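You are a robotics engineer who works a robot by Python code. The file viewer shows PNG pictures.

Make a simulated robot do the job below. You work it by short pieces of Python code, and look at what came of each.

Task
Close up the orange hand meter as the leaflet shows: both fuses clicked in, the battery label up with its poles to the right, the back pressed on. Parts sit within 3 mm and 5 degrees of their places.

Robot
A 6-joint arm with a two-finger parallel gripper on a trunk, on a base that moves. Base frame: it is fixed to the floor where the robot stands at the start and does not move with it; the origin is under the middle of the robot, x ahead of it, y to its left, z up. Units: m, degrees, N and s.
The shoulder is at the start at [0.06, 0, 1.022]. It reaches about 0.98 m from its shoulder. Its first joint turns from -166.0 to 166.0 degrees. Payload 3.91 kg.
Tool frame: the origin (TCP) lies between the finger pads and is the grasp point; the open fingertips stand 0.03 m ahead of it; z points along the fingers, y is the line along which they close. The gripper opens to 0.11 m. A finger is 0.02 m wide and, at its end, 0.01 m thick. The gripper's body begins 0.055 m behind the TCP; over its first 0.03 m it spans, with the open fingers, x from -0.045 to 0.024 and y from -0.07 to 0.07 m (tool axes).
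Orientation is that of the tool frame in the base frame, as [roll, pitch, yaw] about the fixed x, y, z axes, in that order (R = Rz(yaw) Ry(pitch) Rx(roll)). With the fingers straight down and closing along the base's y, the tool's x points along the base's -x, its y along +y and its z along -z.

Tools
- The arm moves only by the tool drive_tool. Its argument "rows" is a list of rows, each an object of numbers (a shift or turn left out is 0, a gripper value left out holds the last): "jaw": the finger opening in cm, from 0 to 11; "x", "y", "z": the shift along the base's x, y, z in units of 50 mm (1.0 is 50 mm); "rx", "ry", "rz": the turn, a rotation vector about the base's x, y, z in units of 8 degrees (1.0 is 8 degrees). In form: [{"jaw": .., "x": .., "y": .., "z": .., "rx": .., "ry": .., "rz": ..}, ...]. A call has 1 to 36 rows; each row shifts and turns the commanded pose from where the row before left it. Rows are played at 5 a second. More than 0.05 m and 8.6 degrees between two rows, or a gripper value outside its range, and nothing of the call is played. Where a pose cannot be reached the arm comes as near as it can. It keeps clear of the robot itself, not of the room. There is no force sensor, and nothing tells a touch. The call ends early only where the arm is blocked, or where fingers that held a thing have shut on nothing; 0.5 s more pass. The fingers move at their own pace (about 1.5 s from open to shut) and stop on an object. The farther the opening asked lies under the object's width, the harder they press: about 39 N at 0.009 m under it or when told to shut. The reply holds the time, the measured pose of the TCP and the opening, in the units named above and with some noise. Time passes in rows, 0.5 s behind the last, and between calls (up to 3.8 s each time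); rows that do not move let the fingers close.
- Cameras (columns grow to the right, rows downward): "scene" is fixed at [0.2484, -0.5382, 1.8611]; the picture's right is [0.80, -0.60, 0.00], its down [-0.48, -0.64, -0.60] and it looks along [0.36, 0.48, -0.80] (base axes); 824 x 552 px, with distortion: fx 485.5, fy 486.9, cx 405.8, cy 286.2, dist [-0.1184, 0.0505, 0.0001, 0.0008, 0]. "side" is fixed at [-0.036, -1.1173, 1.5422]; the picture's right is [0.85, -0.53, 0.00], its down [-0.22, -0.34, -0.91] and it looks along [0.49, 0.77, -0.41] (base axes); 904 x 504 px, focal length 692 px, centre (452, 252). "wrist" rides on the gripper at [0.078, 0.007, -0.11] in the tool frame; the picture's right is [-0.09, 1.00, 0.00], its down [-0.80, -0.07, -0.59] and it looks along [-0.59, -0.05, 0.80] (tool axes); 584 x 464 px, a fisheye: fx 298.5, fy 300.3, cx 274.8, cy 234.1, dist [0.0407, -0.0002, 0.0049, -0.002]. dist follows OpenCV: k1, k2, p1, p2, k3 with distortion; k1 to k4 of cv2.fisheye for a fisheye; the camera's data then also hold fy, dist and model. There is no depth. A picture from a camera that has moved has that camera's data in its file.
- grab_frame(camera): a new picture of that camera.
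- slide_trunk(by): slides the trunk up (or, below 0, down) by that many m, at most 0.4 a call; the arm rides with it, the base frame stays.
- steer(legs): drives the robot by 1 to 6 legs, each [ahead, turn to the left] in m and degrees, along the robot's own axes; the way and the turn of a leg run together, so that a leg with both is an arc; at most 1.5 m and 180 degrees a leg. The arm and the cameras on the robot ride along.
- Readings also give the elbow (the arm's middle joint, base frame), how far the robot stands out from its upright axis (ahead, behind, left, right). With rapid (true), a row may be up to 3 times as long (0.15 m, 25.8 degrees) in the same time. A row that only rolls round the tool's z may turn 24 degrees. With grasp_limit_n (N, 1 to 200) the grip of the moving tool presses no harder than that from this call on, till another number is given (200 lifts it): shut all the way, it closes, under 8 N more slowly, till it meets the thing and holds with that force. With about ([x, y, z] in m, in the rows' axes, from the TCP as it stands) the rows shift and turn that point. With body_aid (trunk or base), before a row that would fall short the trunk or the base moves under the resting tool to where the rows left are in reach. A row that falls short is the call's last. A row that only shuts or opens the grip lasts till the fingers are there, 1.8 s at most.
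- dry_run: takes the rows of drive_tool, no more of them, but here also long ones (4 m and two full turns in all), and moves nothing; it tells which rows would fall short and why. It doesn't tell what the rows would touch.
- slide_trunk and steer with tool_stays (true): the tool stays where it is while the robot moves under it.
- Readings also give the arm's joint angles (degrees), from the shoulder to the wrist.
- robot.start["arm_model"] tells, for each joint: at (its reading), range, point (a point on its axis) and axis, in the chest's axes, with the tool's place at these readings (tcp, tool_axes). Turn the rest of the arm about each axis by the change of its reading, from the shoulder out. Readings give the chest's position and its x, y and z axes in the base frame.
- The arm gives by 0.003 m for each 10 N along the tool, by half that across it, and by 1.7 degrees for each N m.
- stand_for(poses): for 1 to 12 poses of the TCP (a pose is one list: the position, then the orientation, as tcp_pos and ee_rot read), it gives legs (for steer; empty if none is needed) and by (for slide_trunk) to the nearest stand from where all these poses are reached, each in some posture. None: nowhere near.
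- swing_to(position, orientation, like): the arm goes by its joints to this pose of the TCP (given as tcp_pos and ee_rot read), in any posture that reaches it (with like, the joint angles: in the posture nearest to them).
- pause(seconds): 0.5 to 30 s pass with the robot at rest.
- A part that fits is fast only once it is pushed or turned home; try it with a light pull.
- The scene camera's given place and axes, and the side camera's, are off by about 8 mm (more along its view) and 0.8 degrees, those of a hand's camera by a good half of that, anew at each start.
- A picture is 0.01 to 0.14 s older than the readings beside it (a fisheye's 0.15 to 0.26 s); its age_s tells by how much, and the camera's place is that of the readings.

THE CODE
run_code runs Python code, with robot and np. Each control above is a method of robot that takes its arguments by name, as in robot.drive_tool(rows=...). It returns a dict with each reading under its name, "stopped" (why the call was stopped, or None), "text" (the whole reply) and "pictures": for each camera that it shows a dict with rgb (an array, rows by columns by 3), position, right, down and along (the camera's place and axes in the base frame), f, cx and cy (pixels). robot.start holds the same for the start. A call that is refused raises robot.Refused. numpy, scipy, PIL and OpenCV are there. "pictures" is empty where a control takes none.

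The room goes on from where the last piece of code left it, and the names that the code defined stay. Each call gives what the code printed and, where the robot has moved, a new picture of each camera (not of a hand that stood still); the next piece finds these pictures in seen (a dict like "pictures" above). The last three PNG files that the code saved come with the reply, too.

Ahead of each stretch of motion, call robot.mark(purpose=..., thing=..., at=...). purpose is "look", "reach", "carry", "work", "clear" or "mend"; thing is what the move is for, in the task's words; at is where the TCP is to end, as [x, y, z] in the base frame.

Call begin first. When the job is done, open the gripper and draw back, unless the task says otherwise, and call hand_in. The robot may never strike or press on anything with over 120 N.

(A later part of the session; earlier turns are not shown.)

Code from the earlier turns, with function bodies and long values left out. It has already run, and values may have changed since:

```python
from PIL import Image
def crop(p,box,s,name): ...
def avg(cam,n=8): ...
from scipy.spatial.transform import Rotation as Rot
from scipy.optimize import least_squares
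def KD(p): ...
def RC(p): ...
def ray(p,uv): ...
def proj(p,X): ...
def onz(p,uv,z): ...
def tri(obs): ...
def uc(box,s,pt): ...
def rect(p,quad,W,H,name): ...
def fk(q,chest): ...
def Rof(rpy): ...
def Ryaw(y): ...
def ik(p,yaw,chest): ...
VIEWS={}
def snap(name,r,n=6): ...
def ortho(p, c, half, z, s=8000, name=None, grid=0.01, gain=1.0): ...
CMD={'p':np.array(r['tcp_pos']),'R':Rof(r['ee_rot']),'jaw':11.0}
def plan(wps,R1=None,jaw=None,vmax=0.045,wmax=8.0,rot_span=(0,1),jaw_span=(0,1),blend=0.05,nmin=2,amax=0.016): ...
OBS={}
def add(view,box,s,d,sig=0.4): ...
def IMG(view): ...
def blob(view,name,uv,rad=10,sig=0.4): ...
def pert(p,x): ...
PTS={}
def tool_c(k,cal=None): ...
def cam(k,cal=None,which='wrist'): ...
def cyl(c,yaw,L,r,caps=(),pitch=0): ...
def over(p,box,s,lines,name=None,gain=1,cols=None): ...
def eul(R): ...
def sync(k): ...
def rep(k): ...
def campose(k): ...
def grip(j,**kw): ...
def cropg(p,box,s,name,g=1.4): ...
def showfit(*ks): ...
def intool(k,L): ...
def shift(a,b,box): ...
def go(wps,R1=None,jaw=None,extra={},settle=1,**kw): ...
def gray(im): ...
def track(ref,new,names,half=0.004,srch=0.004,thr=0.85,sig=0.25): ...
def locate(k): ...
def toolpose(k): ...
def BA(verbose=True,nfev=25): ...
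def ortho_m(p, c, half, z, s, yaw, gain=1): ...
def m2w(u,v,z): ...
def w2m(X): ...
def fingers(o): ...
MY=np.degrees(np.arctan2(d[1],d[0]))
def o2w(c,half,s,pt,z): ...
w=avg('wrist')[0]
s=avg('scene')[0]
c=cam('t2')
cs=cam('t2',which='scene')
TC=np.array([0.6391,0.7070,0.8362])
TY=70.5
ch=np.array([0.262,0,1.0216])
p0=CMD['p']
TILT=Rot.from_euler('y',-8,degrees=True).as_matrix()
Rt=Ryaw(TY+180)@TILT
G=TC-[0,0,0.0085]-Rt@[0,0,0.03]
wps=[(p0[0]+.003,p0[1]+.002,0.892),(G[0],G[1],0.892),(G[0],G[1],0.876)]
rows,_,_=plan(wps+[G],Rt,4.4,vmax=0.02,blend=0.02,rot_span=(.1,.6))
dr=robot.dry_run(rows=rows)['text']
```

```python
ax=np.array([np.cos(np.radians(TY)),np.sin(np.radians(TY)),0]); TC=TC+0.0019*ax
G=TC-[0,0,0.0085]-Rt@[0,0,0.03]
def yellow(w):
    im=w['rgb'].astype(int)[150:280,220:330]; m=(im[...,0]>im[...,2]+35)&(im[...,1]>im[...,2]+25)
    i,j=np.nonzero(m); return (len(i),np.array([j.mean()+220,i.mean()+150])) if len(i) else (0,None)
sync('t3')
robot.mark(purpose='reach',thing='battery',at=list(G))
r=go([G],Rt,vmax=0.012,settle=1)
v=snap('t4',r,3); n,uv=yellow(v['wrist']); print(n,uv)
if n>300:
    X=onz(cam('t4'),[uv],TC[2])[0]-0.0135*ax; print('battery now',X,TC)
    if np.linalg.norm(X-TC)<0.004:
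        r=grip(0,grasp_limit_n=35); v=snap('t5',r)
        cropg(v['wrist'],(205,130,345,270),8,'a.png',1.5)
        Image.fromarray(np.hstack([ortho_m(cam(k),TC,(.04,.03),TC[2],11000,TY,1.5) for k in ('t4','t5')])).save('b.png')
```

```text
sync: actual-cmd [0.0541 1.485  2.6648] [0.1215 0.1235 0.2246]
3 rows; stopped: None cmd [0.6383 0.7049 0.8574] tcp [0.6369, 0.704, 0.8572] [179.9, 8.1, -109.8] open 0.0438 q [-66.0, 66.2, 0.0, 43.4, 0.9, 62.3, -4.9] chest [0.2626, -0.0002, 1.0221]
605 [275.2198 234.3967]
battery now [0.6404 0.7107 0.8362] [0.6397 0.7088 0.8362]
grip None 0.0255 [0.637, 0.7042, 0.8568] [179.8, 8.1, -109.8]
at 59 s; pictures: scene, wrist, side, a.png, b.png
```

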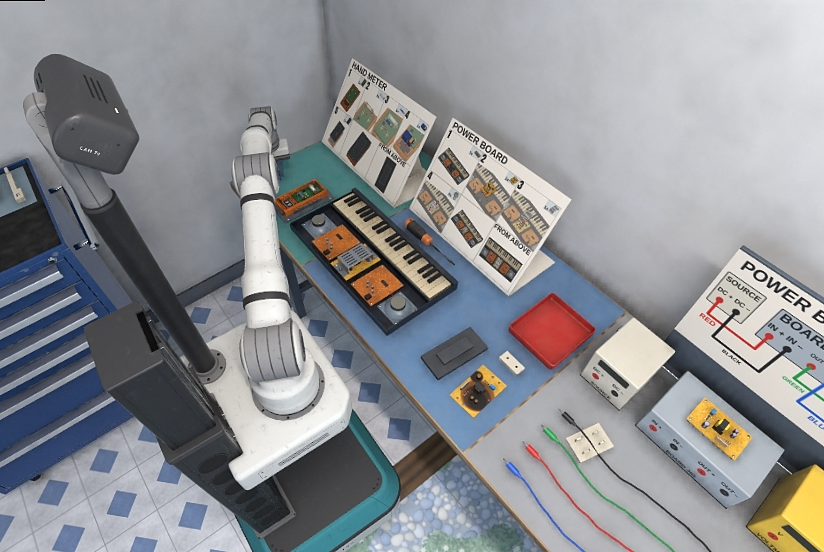

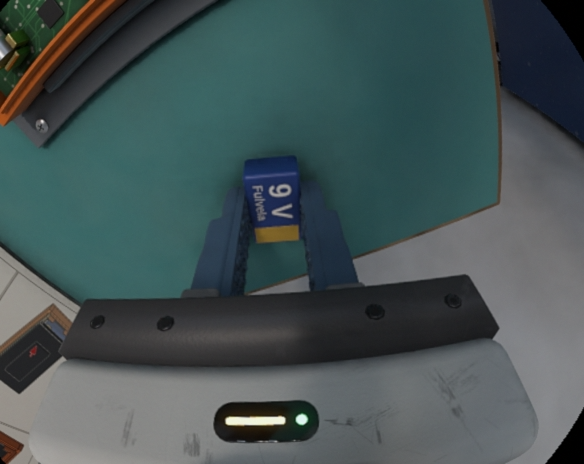

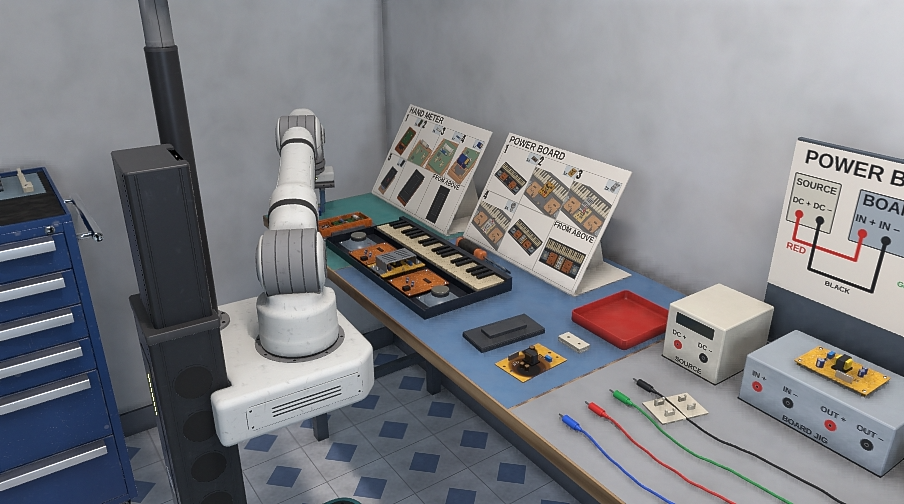

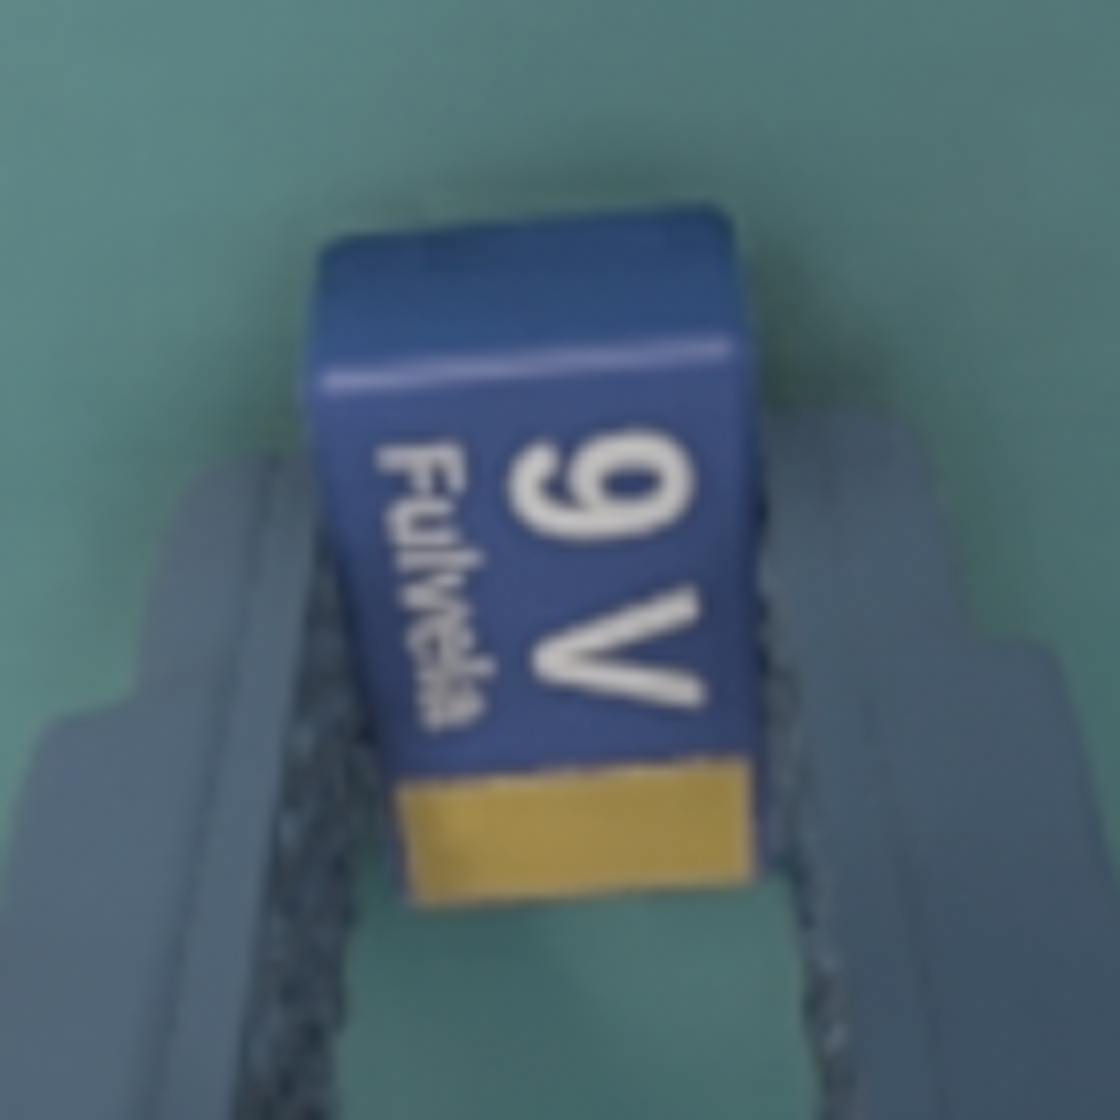

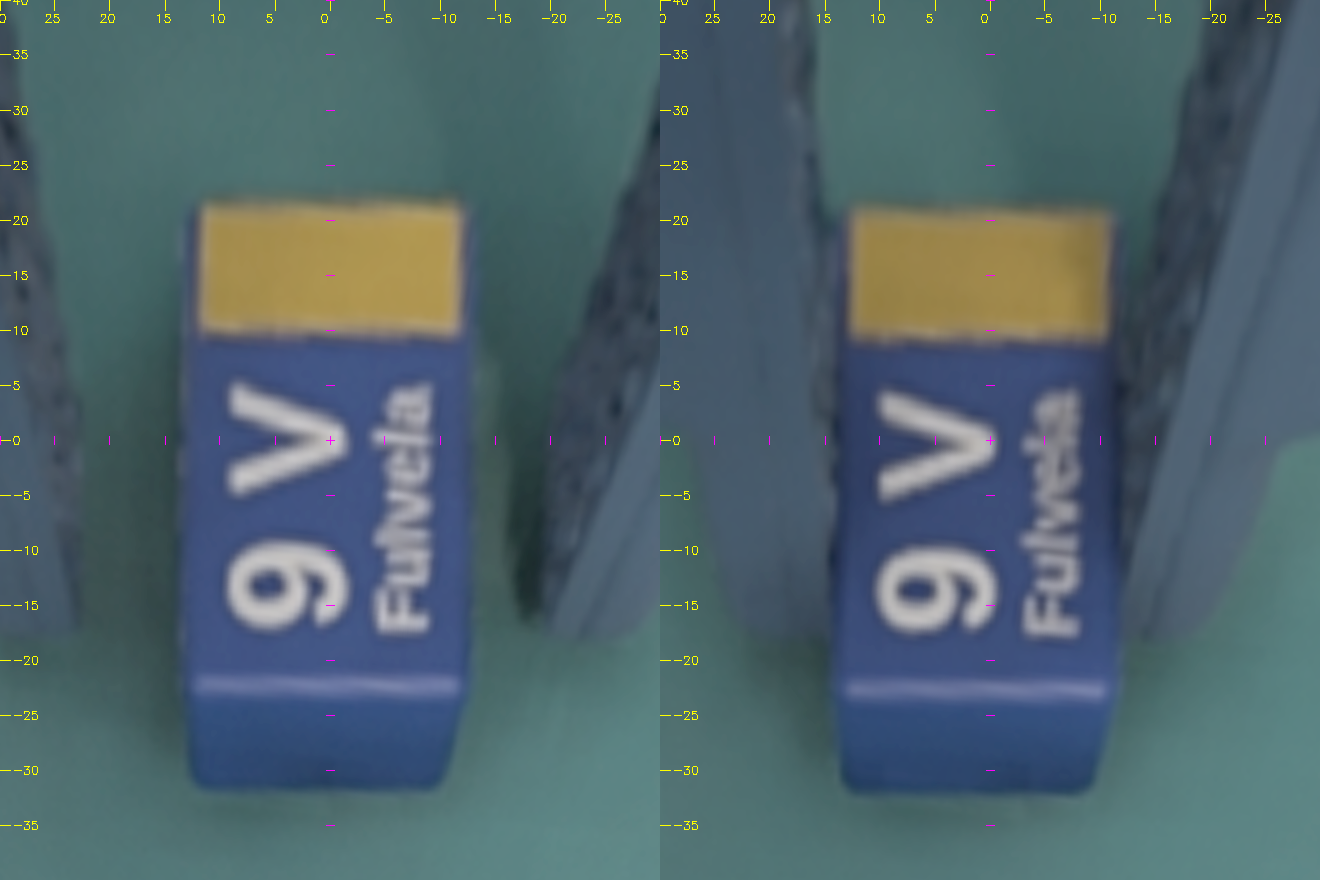

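```python
# battery template (top face) from t1, battery frame: x toward the poles, z up, origin = middle of the top
TC1=np.array([0.5665,0.6582,0.8362]); TY1=73.5
ua,va=np.meshgrid(np.arange(-0.0215,0.0186,0.0004),np.arange(-0.0105,0.0106,0.0004),indexing='ij')
BP=np.c_[ua.ravel(),va.ravel(),np.zeros(ua.size)]
from scipy import ndimage as ni
def samp(p,X,sig=0.5):
    g=p.setdefault('_g%s'%sig,ni.gaussian_filter(gray(p['rgb']),sig)); uv=proj(p,X)
    return ni.map_coordinates(g,[uv[:,1],uv[:,0]],order=1)
def Rz(a): return Rot.from_euler('z',a,degrees=True).as_matrix()
BT=samp(cam('t1'),BP@Rz(TY1).T+TC1)
def fitbat(k,c0,Rb0,srot=(.3,.3,.5)):
    c=cam(k); Bs=np.c_[np.ones(len(BP)),BP[:,:2]*50,(BP[:,:2]*50)**2]; A=np.c_[Bs,Bs*BT[:,None]/100]; Ap=np.linalg.pinv(A)
    def f(x):
        s=samp(c,BP@(Rb0@Rot.from_rotvec(x[3:]).as_matrix()).T+c0+x[:3],0.7); s=s/s.std()
        return np.r_[(s-A@(Ap@s))*2,x[3:]/np.radians(srot)]
    s=least_squares(f,np.zeros(6),x_scale=1e-3,diff_step=None,jac=lambda x:np.stack([(f(x+e)-f(x-e))/(2*np.abs(e).sum()) for e in np.diag([5e-5]*3+[2e-3]*3)],1))
    print('fit',s.x[:3]*1000,np.degrees(s.x[3:]),'rms',np.sqrt(np.mean(s.fun**2))/2)
    return c0+s.x[:3],Rb0@Rot.from_rotvec(s.x[3:]).as_matrix()
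cb,Rbat=fitbat('t5',TC+Rz(TY)@[0.0003,0.0008,0.001],Rz(TY-.3))
p,R=tool_c('t5'); BC=R.T@(cb-p); BR=R.T@Rbat; print('battery top middle in tool',BC,eul(BR),'tip middle in battery',BR.T@([0,0,.03]-BC))
BAY=(-0.0444,-0.0002); Rp=Ryaw(90+MY)@TILT
tgt=m2w(*BAY,0.8325+0.0175)-Rp@BC; print(tgt)
sync('t5'); p0=CMD['p']
wps=[(p0[0],p0[1]-.003,0.925),(tgt[0],tgt[1],0.935),(tgt[0],tgt[1],0.908)]
rows,_,_=plan(wps+[tgt],Rp,vmax=0.025,blend=0.035,rot_span=(.12,.8)); dr=robot.dry_run(rows=rows)['text']; print(dr)
if 'every row is in reach' in dr:
    robot.mark(purpose='carry',thing='battery',at=[tgt[0],tgt[1],0.908])
    r=go(wps,Rp,vmax=0.025,blend=0.035,rot_span=(.1,.96),settle=2)
    v=snap('u1',r)
    cropg(v['wrist'],(190,90,440,260),5.5,'a.png',1.5)
```

```text
fit [ 0.2626  0.9067 -0.6968] [-0.0366  0.2063  0.0963] rms 0.11811811878343396
battery top middle in tool [-0.0036 -0.0003  0.0209] [ 179.7967   -8.2585 -179.9956] tip middle in battery [-0.0023  0.0004 -0.0095]
[0.6071 0.5617 0.8702]
sync: actual-cmd [-1.4418 -0.6422 -0.7347] [ 0.1049  0.1391 -0.2001]
every row is in reach
28 rows; stopped: None cmd [0.6071 0.5617 0.908 ] tcp [0.6087, 0.562, 0.9082] [-179.5, 8.2, 93.4] open 0.0255 q [-64.5, 47.0, 0.0, 73.4, -3.9, 66.9, 152.5] chest [0.2627, -0.0001, 1.0221]
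at 65 s; pictures: scene, wrist, side, a.png
```

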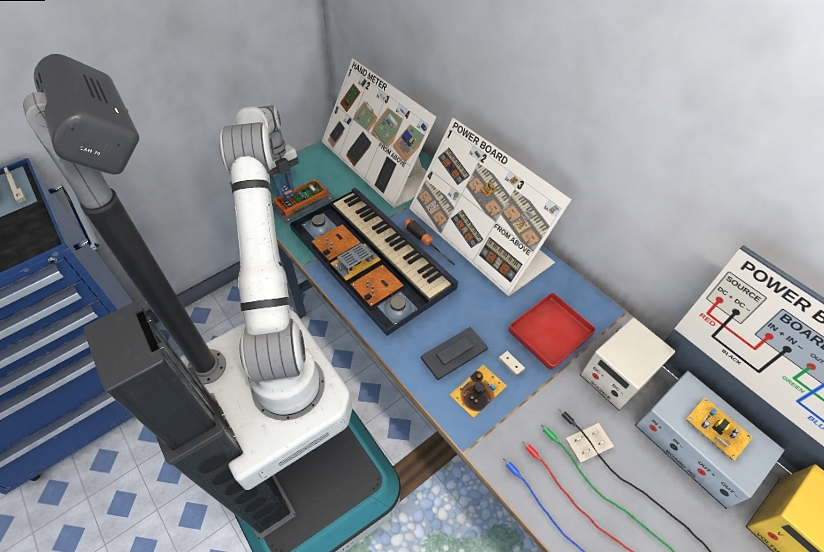

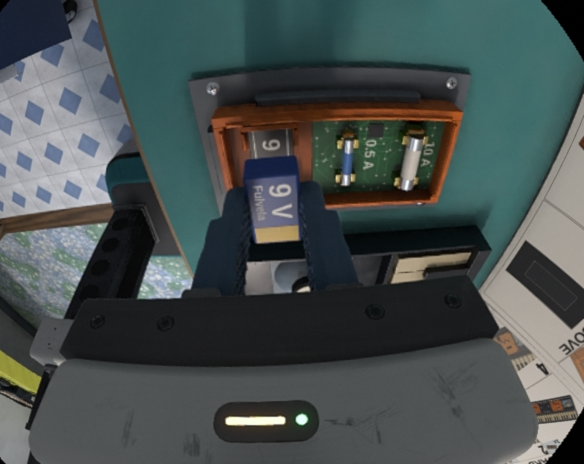

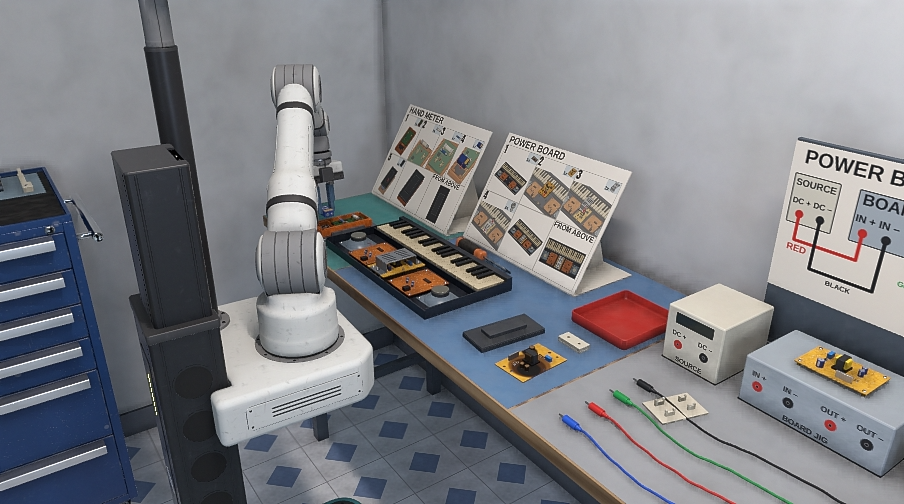

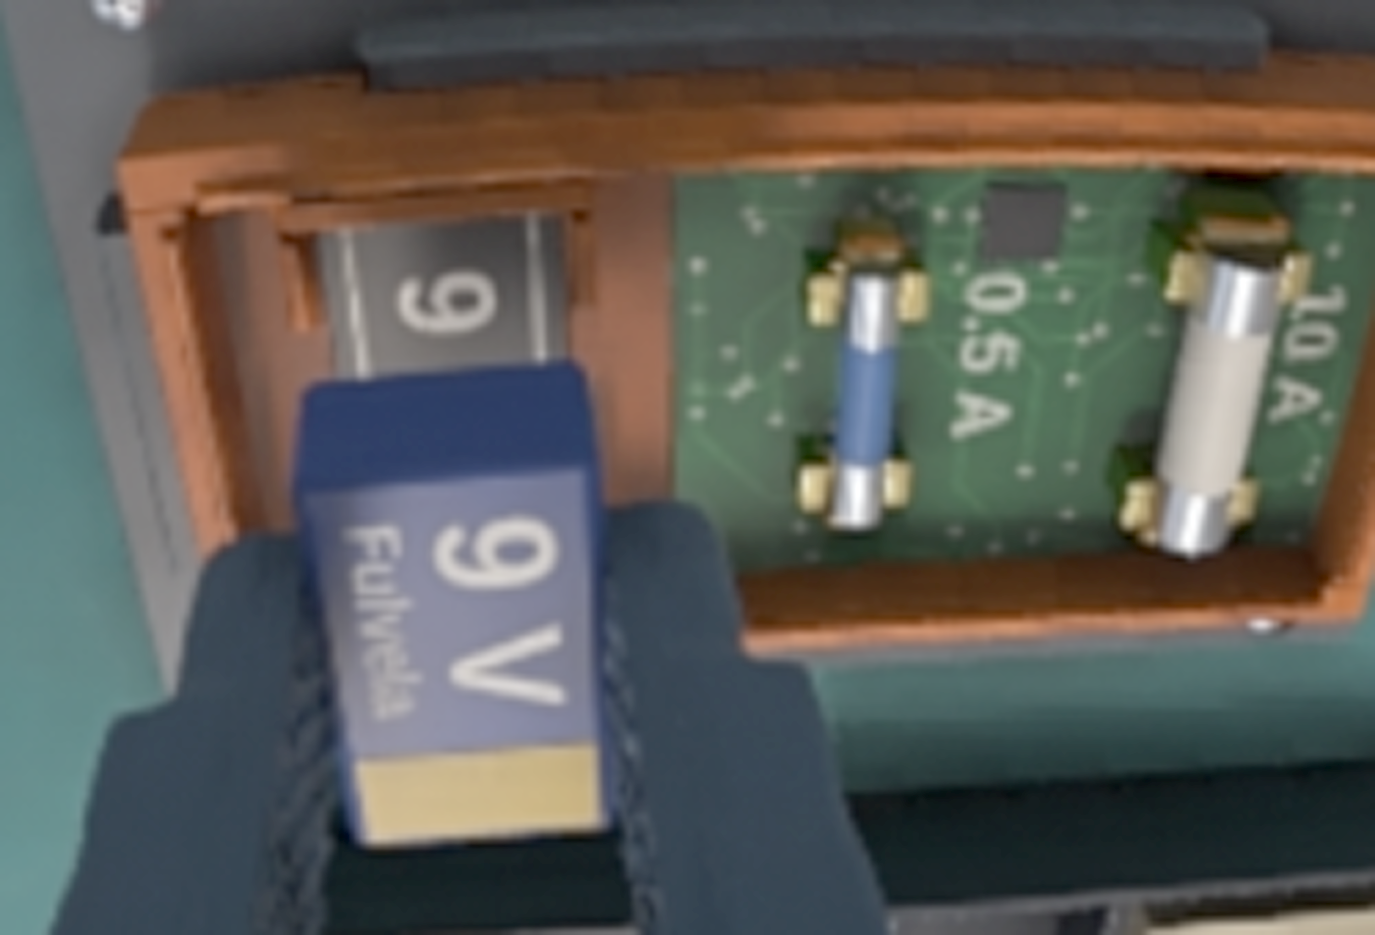

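```python
c=cam('n1')
for i,pt in enumerate([(556,111),(831,96),(145,319),(720,446)]): 
    uv=np.array(uc((225,125),9,pt)); OBS['w%d'%i]={'n1':(uv,.3)}; PTS['w%d'%i]=onz(c,[uv],PTS['v1'][2])[0]
for n in ('v9','v10'): PTS[n]=onz(cam('m1'),[OBS[n]['m1'][0]],PTS['v1'][2])[0]
VV=[n for n in PTS if n[0]=='v']
track('m1','u1',VV,thr=.7); track('m2','u1',VV,thr=.7); track('n1','u1',['w0','w2','w3'],thr=.6)
add('u1',(190,90),5.5,dict(rNL=(118,162),rFR=(1358,613)))
locate('u1')
print({n:np.round(proj(cam('u1'),PTS[n])[0]-OBS[n]['u1'][0],1).tolist() for n in OBS if 'u1' in OBS[n]})
p,R=tool_c('u1'); cb,Rbat=fitbat('u1',p+R@BC,R@BR); print('in tool now',R.T@(cb-p))
print('battery',w2m(p+R@BC)*1000,eul(R@BR))
Rp=Rz(MY-90)@BR.T; print(eul(Rp))
tgt=m2w(BAY[0],-0.0003,0.850)-Rp@BC
sync('u1')
robot.mark(purpose='carry',thing='battery',at=list(tgt+[0,0,0.014]))
r=go([tgt+[0,0,0.014]],Rp,vmax=0.012,settle=2)
v=snap('u2',r); UET=[n for n in OBS if 'u1' in OBS[n]]; track('u1','u2',UET,thr=.8); locate('u2')
p,R=tool_c('u2'); print('battery',w2m(p+R@BC)*1000,eul(R@BR))
def box(c,R,xs,ys,zs):
    L=[np.array([[xs[0],ys[0],z],[xs[1],ys[0],z],[xs[1],ys[1],z],[xs[0],ys[1],z],[xs[0],ys[0],z]]) for z in zs]
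    return [l@R.T+c for l in L]
mouth=box(m2w(*BAY,0.843),Rz(MY),(-.014,.014),(-.0249,.0249),(0,))
over(cam('u2'),(195,110,365,260),7,mouth+box(p+R@BC,R@BR,(-.02425,.02425),(-.01325,.01325),(0,-.0175)),'a.png',gain=1.6,cols=[(0,255,0),(255,0,255),(255,255,0)])
```

```text
tracked 11 shift mm [0.5038 0.8992 0.    ]
tracked 11 shift mm [0.5025 0.9354 0.    ]
tracked 1 shift mm [0.924  1.1449 0.    ]
rms px 0.31844246094214784
u1 fit [0.608  0.5617 0.9086] [-179.5498    8.1436   93.5026] read [0.6086 0.5625 0.9081] [-179.559    8.118   93.423] cam [0.6084 0.5635 0.9079] [-179.618     8.0361   93.4461]
{'rNL': [0.2, 0.1], 'v1': [-0.0, 0.1], 'v2': [-0.0, 0.2], 'v3': [0.1, 0.1], 'v4': [-0.1, 0.0], 'v5': [-0.1, -1.3], 'rFR': [0.8, 0.5], 'v9': [-0.1, 0.1], 'v10': [0.1, -0.3], 'v11': [-0.1, -0.1], 'v14': [-0.0, 0.1], 'v15': [0.1, -0.1], 'v16': [0.1, -0.2], 'v17': [-0.0, -0.1], 'v18': [-0.1, -0.0], 'w0': [-0.6, 0.2]}
fit [-0.0773 -1.7129 -2.0622] [-0.8284 -1.0935 -0.7607] rms 0.27538786785151753
in tool now [-0.005  -0.0005  0.0232]
battery [-43.5939  -0.36   888.4017] [ -0.6484   0.1146 -86.5663]
[179.7952   8.2585  93.0968]
sync: actual-cmd [ 0.9311 -0.0561  0.5575] [-0.1691  0.4367  0.3175]
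6 rows; stopped: None cmd [0.607  0.5617 0.8841] tcp [0.6082, 0.562, 0.8831] [179.7, 7.9, 92.8] open 0.0255 q [-64.6, 48.5, 0.0, 74.7, -4.5, 63.8, 153.8] chest [0.2626, -0.0002, 1.0221]
tracked 13 shift mm [0.1125 1.1899 0.    ]
rms px 0.6260450654463339
u2 fit [0.6081 0.5611 0.8836] [179.7482   7.9594  92.9512] read [0.6083 0.5623 0.8834] [179.7377   7.9252  92.8315] cam [0.6086 0.5628 0.8841] [179.7754   7.9503  92.863 ]
battery [-43.3309  -0.8075 863.463 ] [  0.0467   0.2991 -87.0169]
at 66 s; pictures: scene, wrist, side, a.png
```

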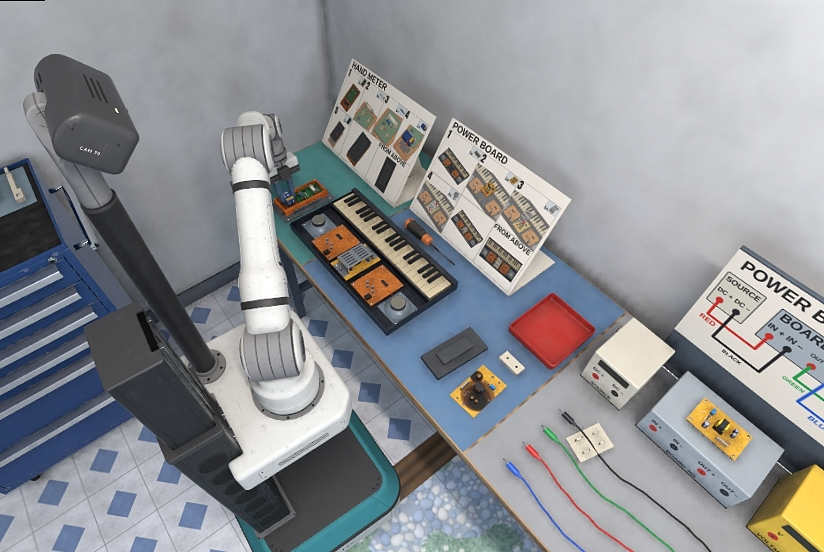

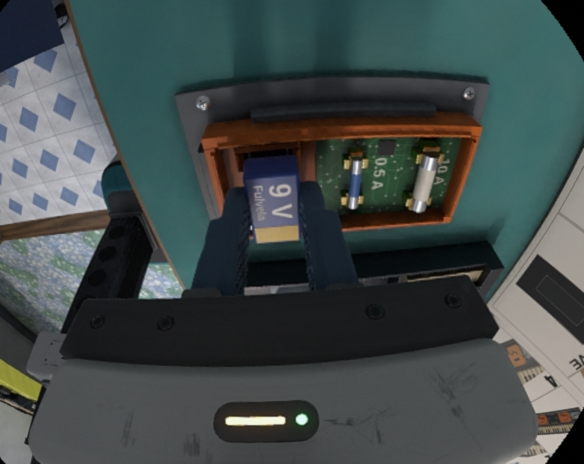

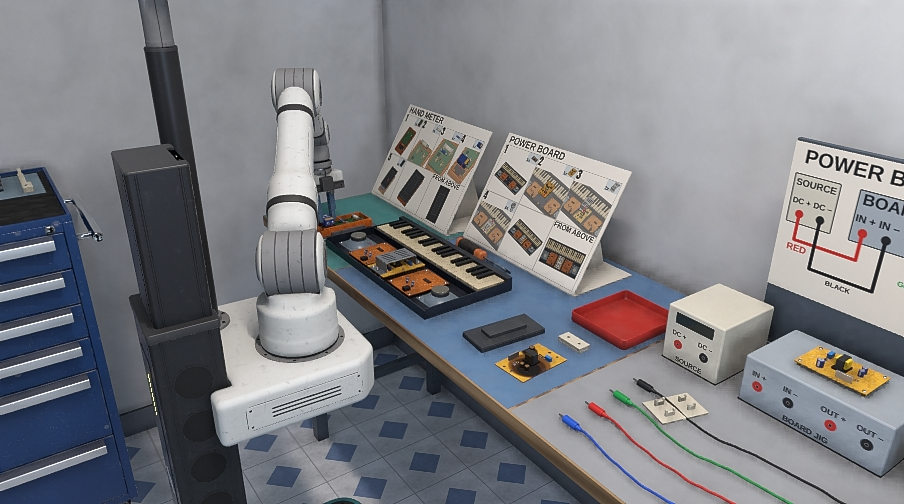

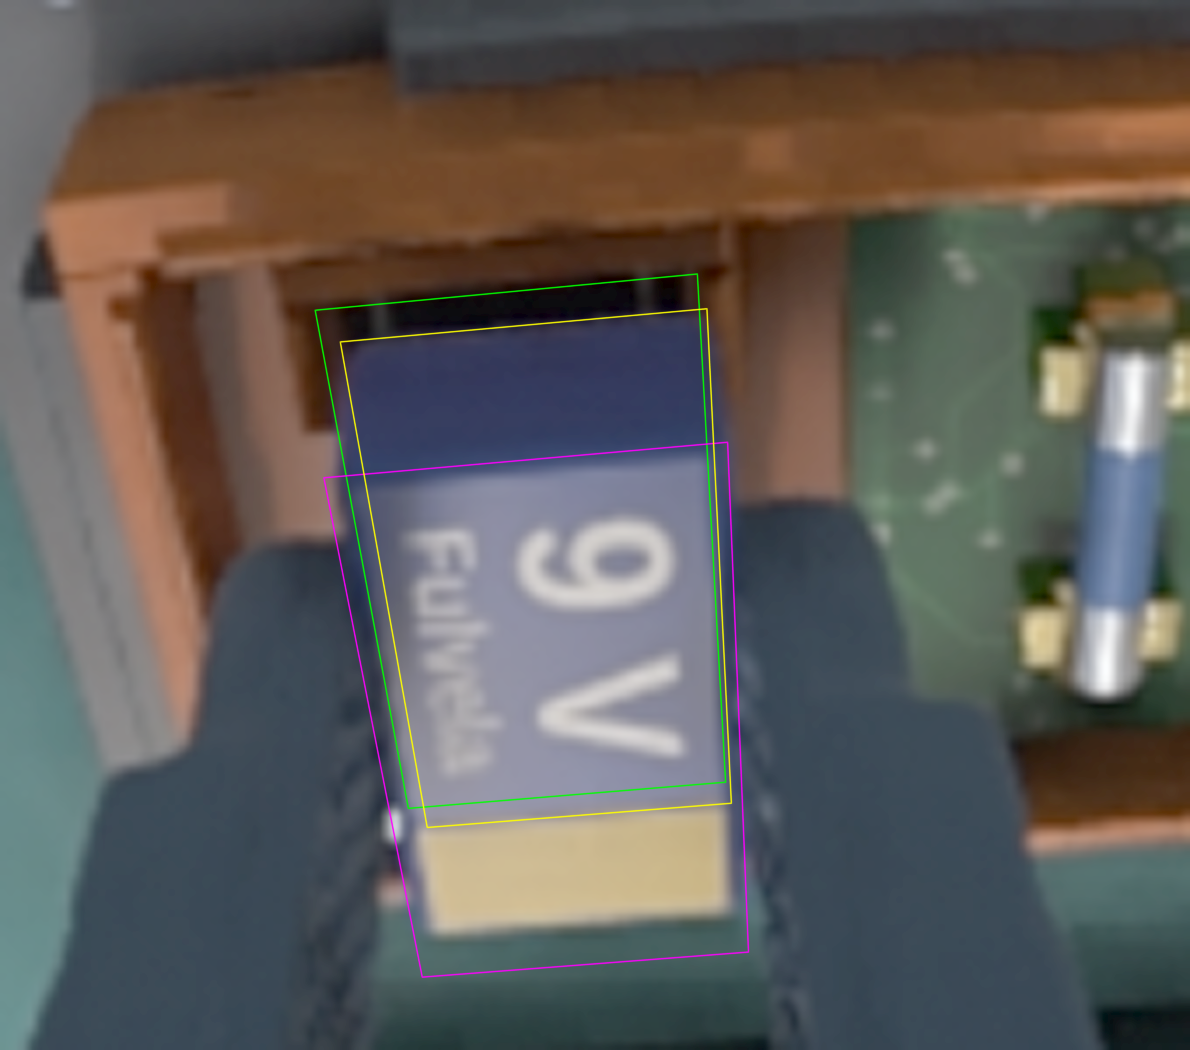

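```python
for k in ('u1','u2'): OBS['v5'].pop(k,None); OBS['v3'].pop('u2',None)
UET=[n for n in UET if n not in('v5','v3')]
locate('u2'); print({n:np.round(proj(cam('u2'),PTS[n])[0]-OBS[n]['u2'][0],1).tolist() for n in OBS if 'u2' in OBS[n]})
p,R=tool_c('u2'); print('battery',w2m(p+R@BC)*1000)
sync('u2')
tgt=m2w(BAY[0],-0.0004,0.850)-CMD['R']@BC
robot.mark(purpose='carry',thing='battery',at=list(tgt))
r=go([tgt+[0,0,0.011],tgt-[0,0,0.003]],vmax=0.004,blend=0.002,settle=2)
v=snap('u3',r); track('u2','u3',UET,thr=.8); locate('u3')
p,R=tool_c('u3'); print('battery',w2m(p+R@BC)*1000,eul(R@BR),shift(VIEWS['u2']['wrist'],v['wrist'],(254,180,296,240)))
over(cam('u3'),(195,110,365,260),7,box(m2w(*BAY,0.85),Rz(MY-90),(-.02425,.021),(-.01325,.01325),(0,)),'a.png',gain=1.6)
crop(v['scene'],(265,160,335,225),14,'b.png')
```

```text
rms px 0.27993060543931464
u2 fit [0.6081 0.5611 0.8836] [179.7579   7.9497  92.9459] read [0.6083 0.5623 0.8834] [179.7377   7.9252  92.8315] cam [0.6086 0.5628 0.8841] [179.7754   7.9503  92.863 ]
{'rNL': [0.1, 0.2], 'v2': [-0.0, 0.1], 'v4': [-0.1, 0.1], 'rFR': [0.9, 0.7], 'v9': [-0.1, 0.0], 'v10': [0.1, -0.4], 'v11': [-0.2, -0.0], 'v14': [0.0, 0.1], 'v15': [0.1, -0.1], 'v16': [0.1, -0.2], 'v17': [-0.1, 0.0], 'v18': [-0.2, -0.3]}
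battery [-43.2912  -0.8537 863.4455]
sync: actual-cmd [ 1.1466 -0.6015 -0.5192] [ 0.3103 -0.0206 -0.1456]
10 rows; stopped: None cmd [0.607  0.5615 0.8672] tcp [0.6076, 0.5609, 0.8694] [179.8, 8.0, 92.8] open 0.0255 q [-64.8, 49.6, 0.0, 75.2, -4.6, 62.3, 154.0] chest [0.2625, -0.0003, 1.0221]
tracked 12 shift mm [ 0.9825 -0.1079  0.    ]
rms px 0.34573398412811734
u3 fit [0.6066 0.5615 0.8692] [179.7897   8.0068  92.8914] read [0.6075 0.5616 0.8694] [179.7592   8.0004  92.8154] cam [0.6072 0.5632 0.8694] [179.7184   8.0007  92.8309]
battery [-44.8038  -0.3929 849.0699] [  0.0055   0.2517 -87.0827] (1.0, array([ 0.0296, -0.0031], dtype=float32))
at 68 s; pictures: scene, wrist, side, a.png, b.png
```

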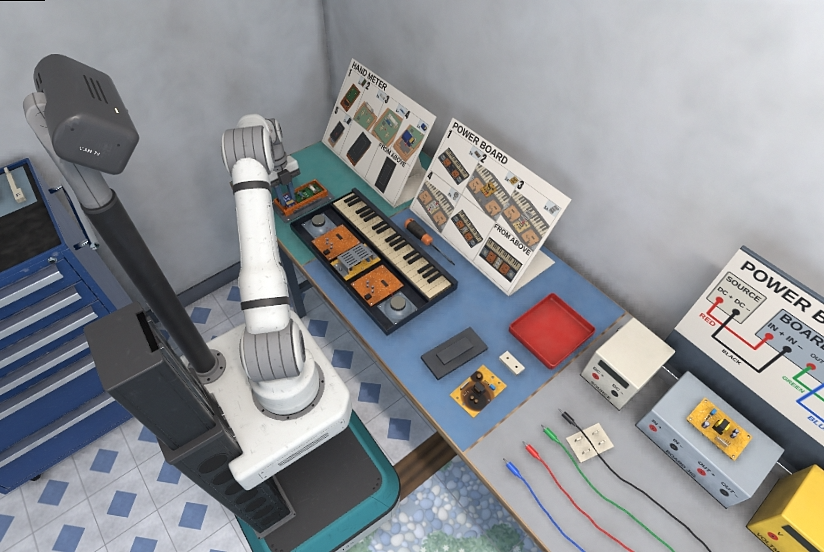

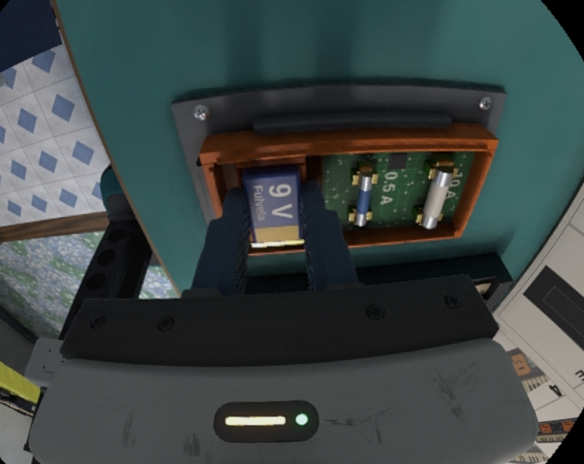

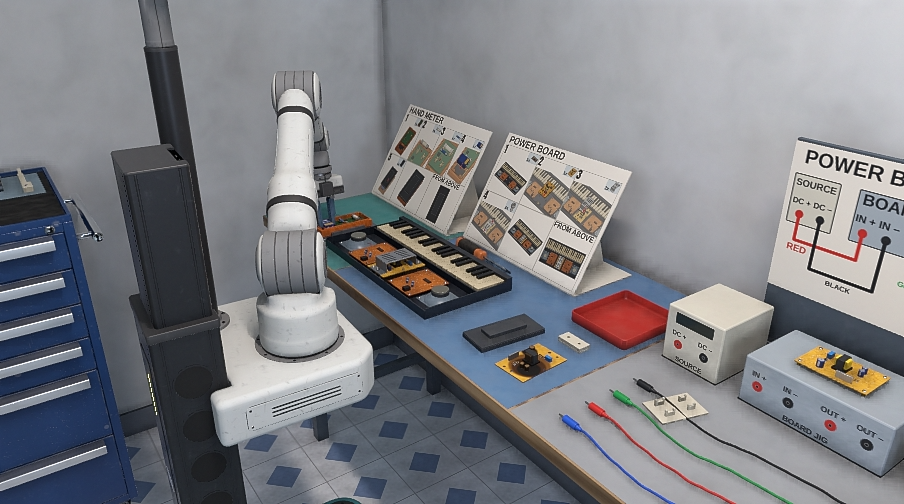

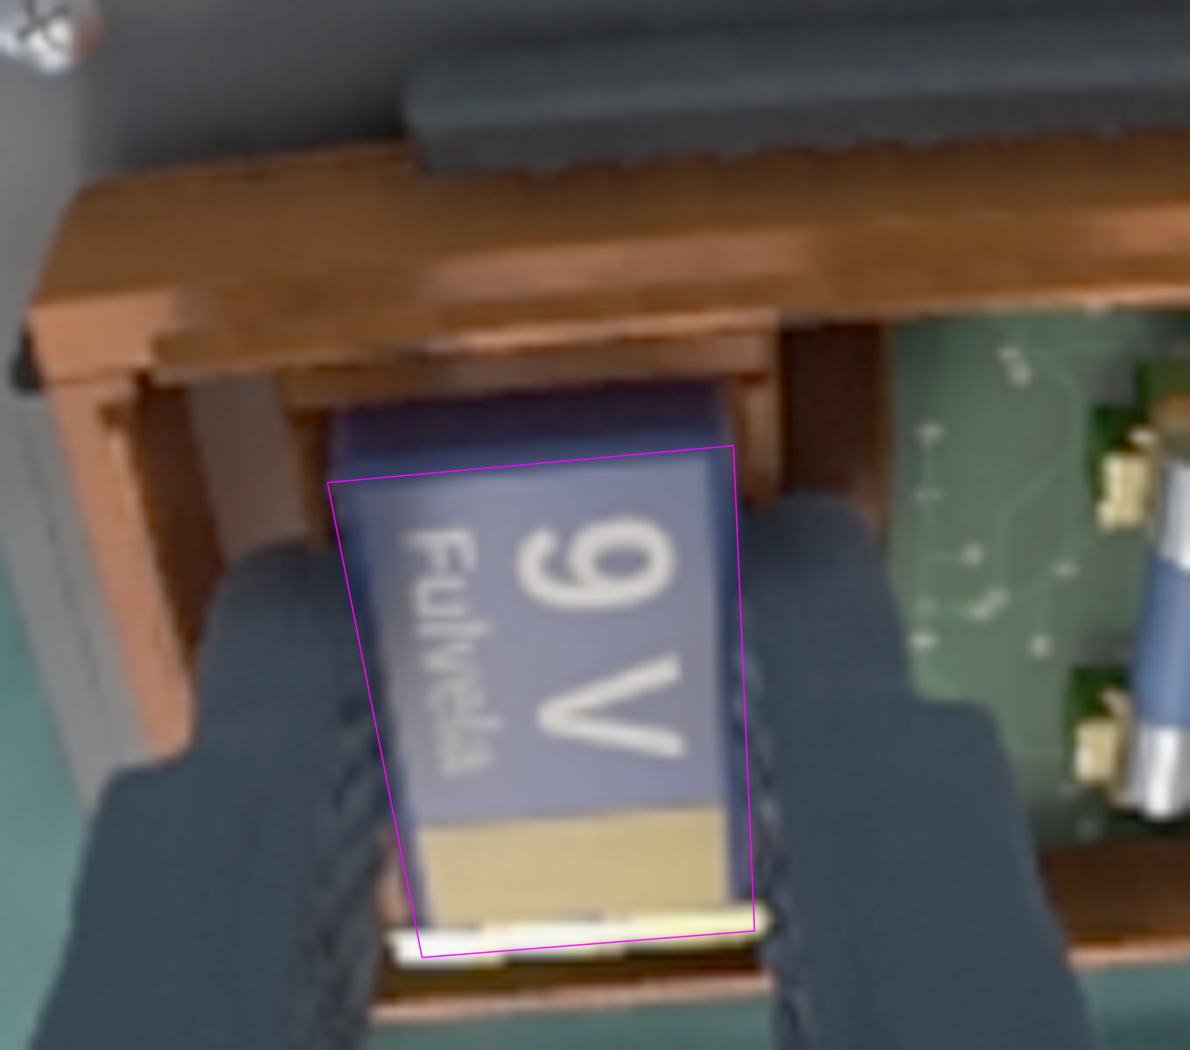

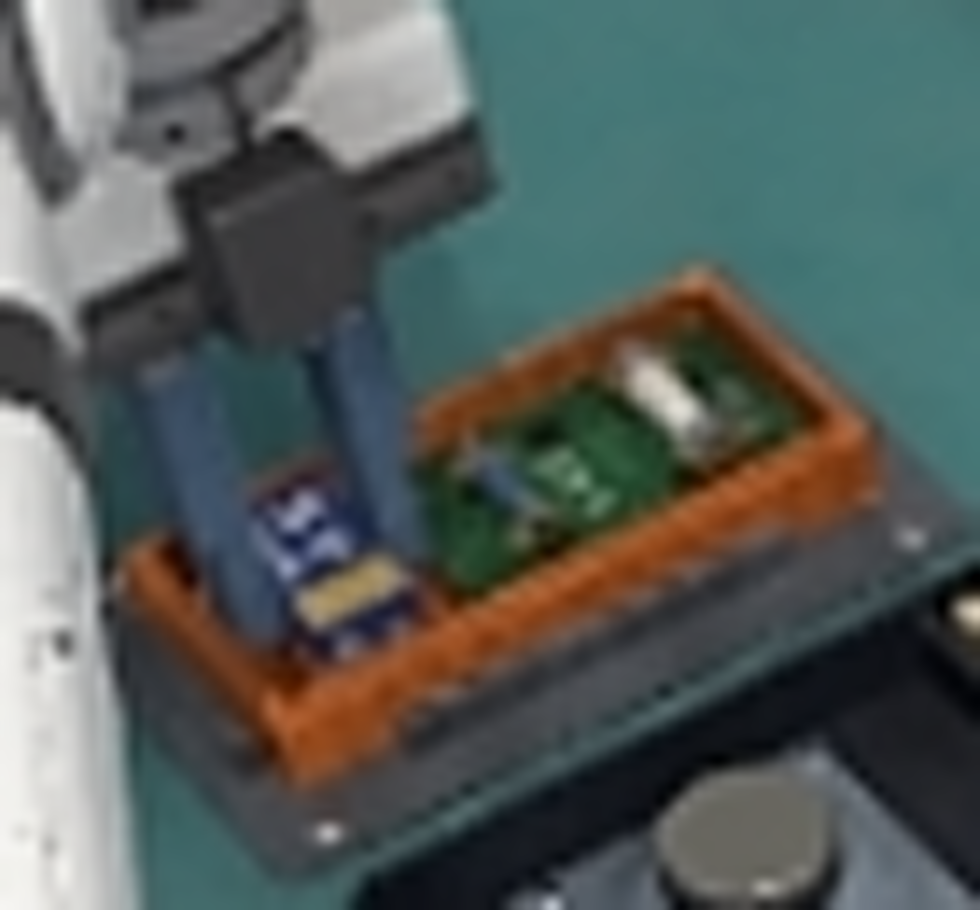

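```python
robot.mark(purpose='work',thing='battery',at=list(p))
r=go([CMD['p']-[0,0,0.0045]],vmax=0.003,settle=2)
v=snap('u4',r); track('u3','u4',UET,thr=.8); locate('u4')
p,R=tool_c('u4'); print('battery',w2m(p+R@BC)*1000,eul(R@BR),shift(VIEWS['u3']['wrist'],v['wrist'],(254,180,296,236)))
print('board',shift(VIEWS['u3']['wrist'],v['wrist'],(328,155,400,225)))
# the back, from the earlier views
for n,a,b,d in [('NL',(104,372),(740,134),(107,256)),('NR',(254,575),(503,190),(252,392)),('FR',(704,290),(668,703),(762,231)),('FL',(541,104),(887,682),(593,107)),('pNL',(241,349),(688,288),(251,232)),('pNR',(314,436),(580,305),(324,290)),('pFR',(574,281),(672,615),(616,196))]:
    X,e=tri([(cam('S'),uc((410,315),9,a)),(cam('stand'),uc((0,90),6,b)),(cam('D'),uc((450,300),8,d))]); print(n,X,e); PTS['B'+n]=X
    OBS['B'+n]={'S':(np.array(uc((410,315),9,a)),.5),'stand':(np.array(uc((0,90),6,b)),.6),'D':(np.array(uc((450,300),8,d)),.5)}
```

```text
4 rows; stopped: None cmd [0.607  0.5615 0.8627] tcp [0.6075, 0.5609, 0.8692] [179.7, 8.0, 92.8] open 0.0255 q [-64.8, 49.8, 0.0, 75.0, -4.6, 62.4, 154.0] chest [0.2612, -0.0017, 1.0216]
tracked 12 shift mm [ 0.9522 -0.0541  0.    ]
rms px 0.3456712628048015
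u4 fit [0.6065 0.5614 0.8691] [179.6991   8.0022  92.9046] read [0.6074 0.5616 0.8692] [179.6693   7.994   92.8181] cam [0.6072 0.5632 0.8692] [179.6387   7.9879  92.8363]
battery [-44.8636  -0.4361 848.9452] [  0.0953   0.2563 -87.0565] (1.0, array([-0.0028, -0.0021], dtype=float32))
board (0.997, array([0.1076, 0.0477], dtype=float32))
NL [ 0.623  -0.0993  0.8307] [array([-0.4, -0.2]), array([-0.4,  1.1]), array([-0.3,  0.4])]
NR [ 0.6199 -0.1697  0.8298] [array([-0.1, -0.3]), array([-0.2, -0.2]), array([0.2, 0.2])]
FR [ 0.7706 -0.1763  0.8312] [array([0. , 0.3]), array([0.2, 0.3]), array([-0.2, -0.1])]
FL [ 0.7724 -0.1048  0.8323] [array([-0.1,  0.2]), array([0.1, 0.3]), array([-0. , -0.1])]
pNL [ 0.6539 -0.1194  0.8391] [array([-0.1,  0.1]), array([ 0., -0.]), array([ 0.2, -0.1])]
pNR [ 0.6529 -0.1515  0.8391] [array([-0.2,  0.3]), array([0.1, 0.6]), array([-0.1, -0.1])]
pFR [ 0.7392 -0.1565  0.841 ] [array([-0. ,  0.1]), array([0. , 0.2]), array([-0.1, -0. ])]
at 69 s; pictures: scene, wrist, side
```

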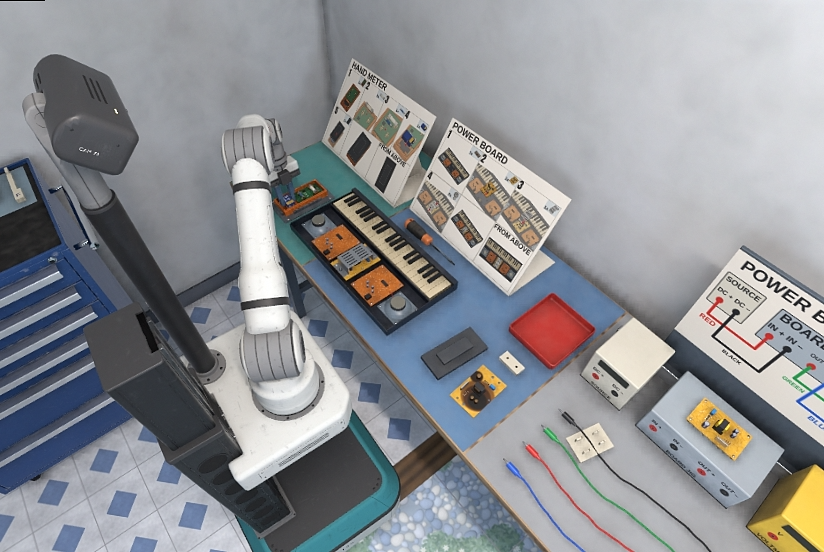

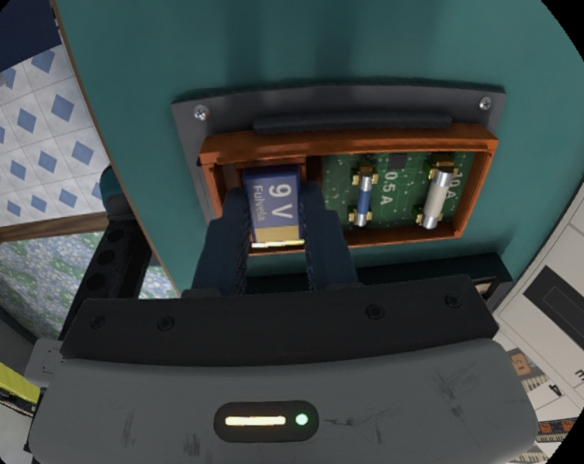

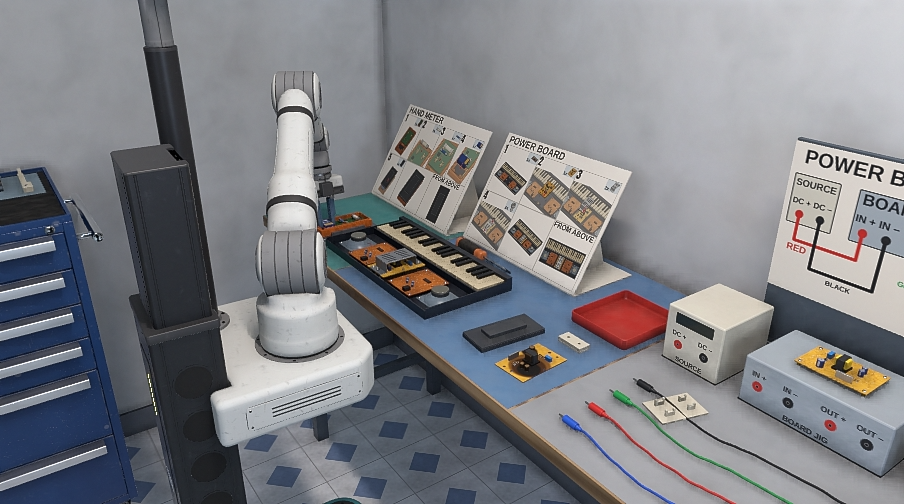

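```python
robot.mark(purpose='clear',thing='battery',at=[0.607,0.5615,0.869])
r=go([CMD['p']+[0.0003,0,0.006]],vmax=0.004,settle=0)
r=grip(2.87)
v=snap('u5',r); track('u4','u5',UET,thr=.8); locate('u5')
for nm,b in dict(bat=(254,180,296,236),board=(328,155,400,225),sNL=(188,102,212,126),sFL=(474,93,497,115)).items(): print(nm,shift(VIEWS['u4']['wrist'],v['wrist'],b))
cropg(v['wrist'],(165,75,345,270),6,'a.png',1.6); cropg(v['wrist'],(340,75,520,270),6,'b.png',1.6)
```

```text
2 rows; stopped: None cmd [0.6073 0.5615 0.8687] tcp [0.6077, 0.5609, 0.8694] [179.8, 7.9, 92.8] open 0.0255 q [-64.7, 49.6, 0.0, 75.1, -4.5, 62.4, 153.9] chest [0.2625, 0.0015, 1.022]
grip None 0.0282 [0.6079, 0.5613, 0.8678] [179.6, 8.2, 92.7]
tracked 11 shift mm [-0.1147 -0.0412  0.    ]
rms px 0.34079415272550034
u5 fit [0.6079 0.5615 0.868 ] [179.6851   8.1909  92.8722] read [0.6079 0.5615 0.8679] [179.6553   8.1847  92.7391] cam [0.6078 0.562  0.8681] [179.7105   8.1694  92.7782]
bat (0.991, array([-1.6995,  1.9137], dtype=float32))
board (0.986, array([-2.0525,  1.0873], dtype=float32))
sNL (0.977, array([-2.3362,  0.7214], dtype=float32))
sFL (0.932, array([0.4509, 0.1194], dtype=float32))
at 71 s; pictures: scene, wrist, side, a.png, b.png
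```

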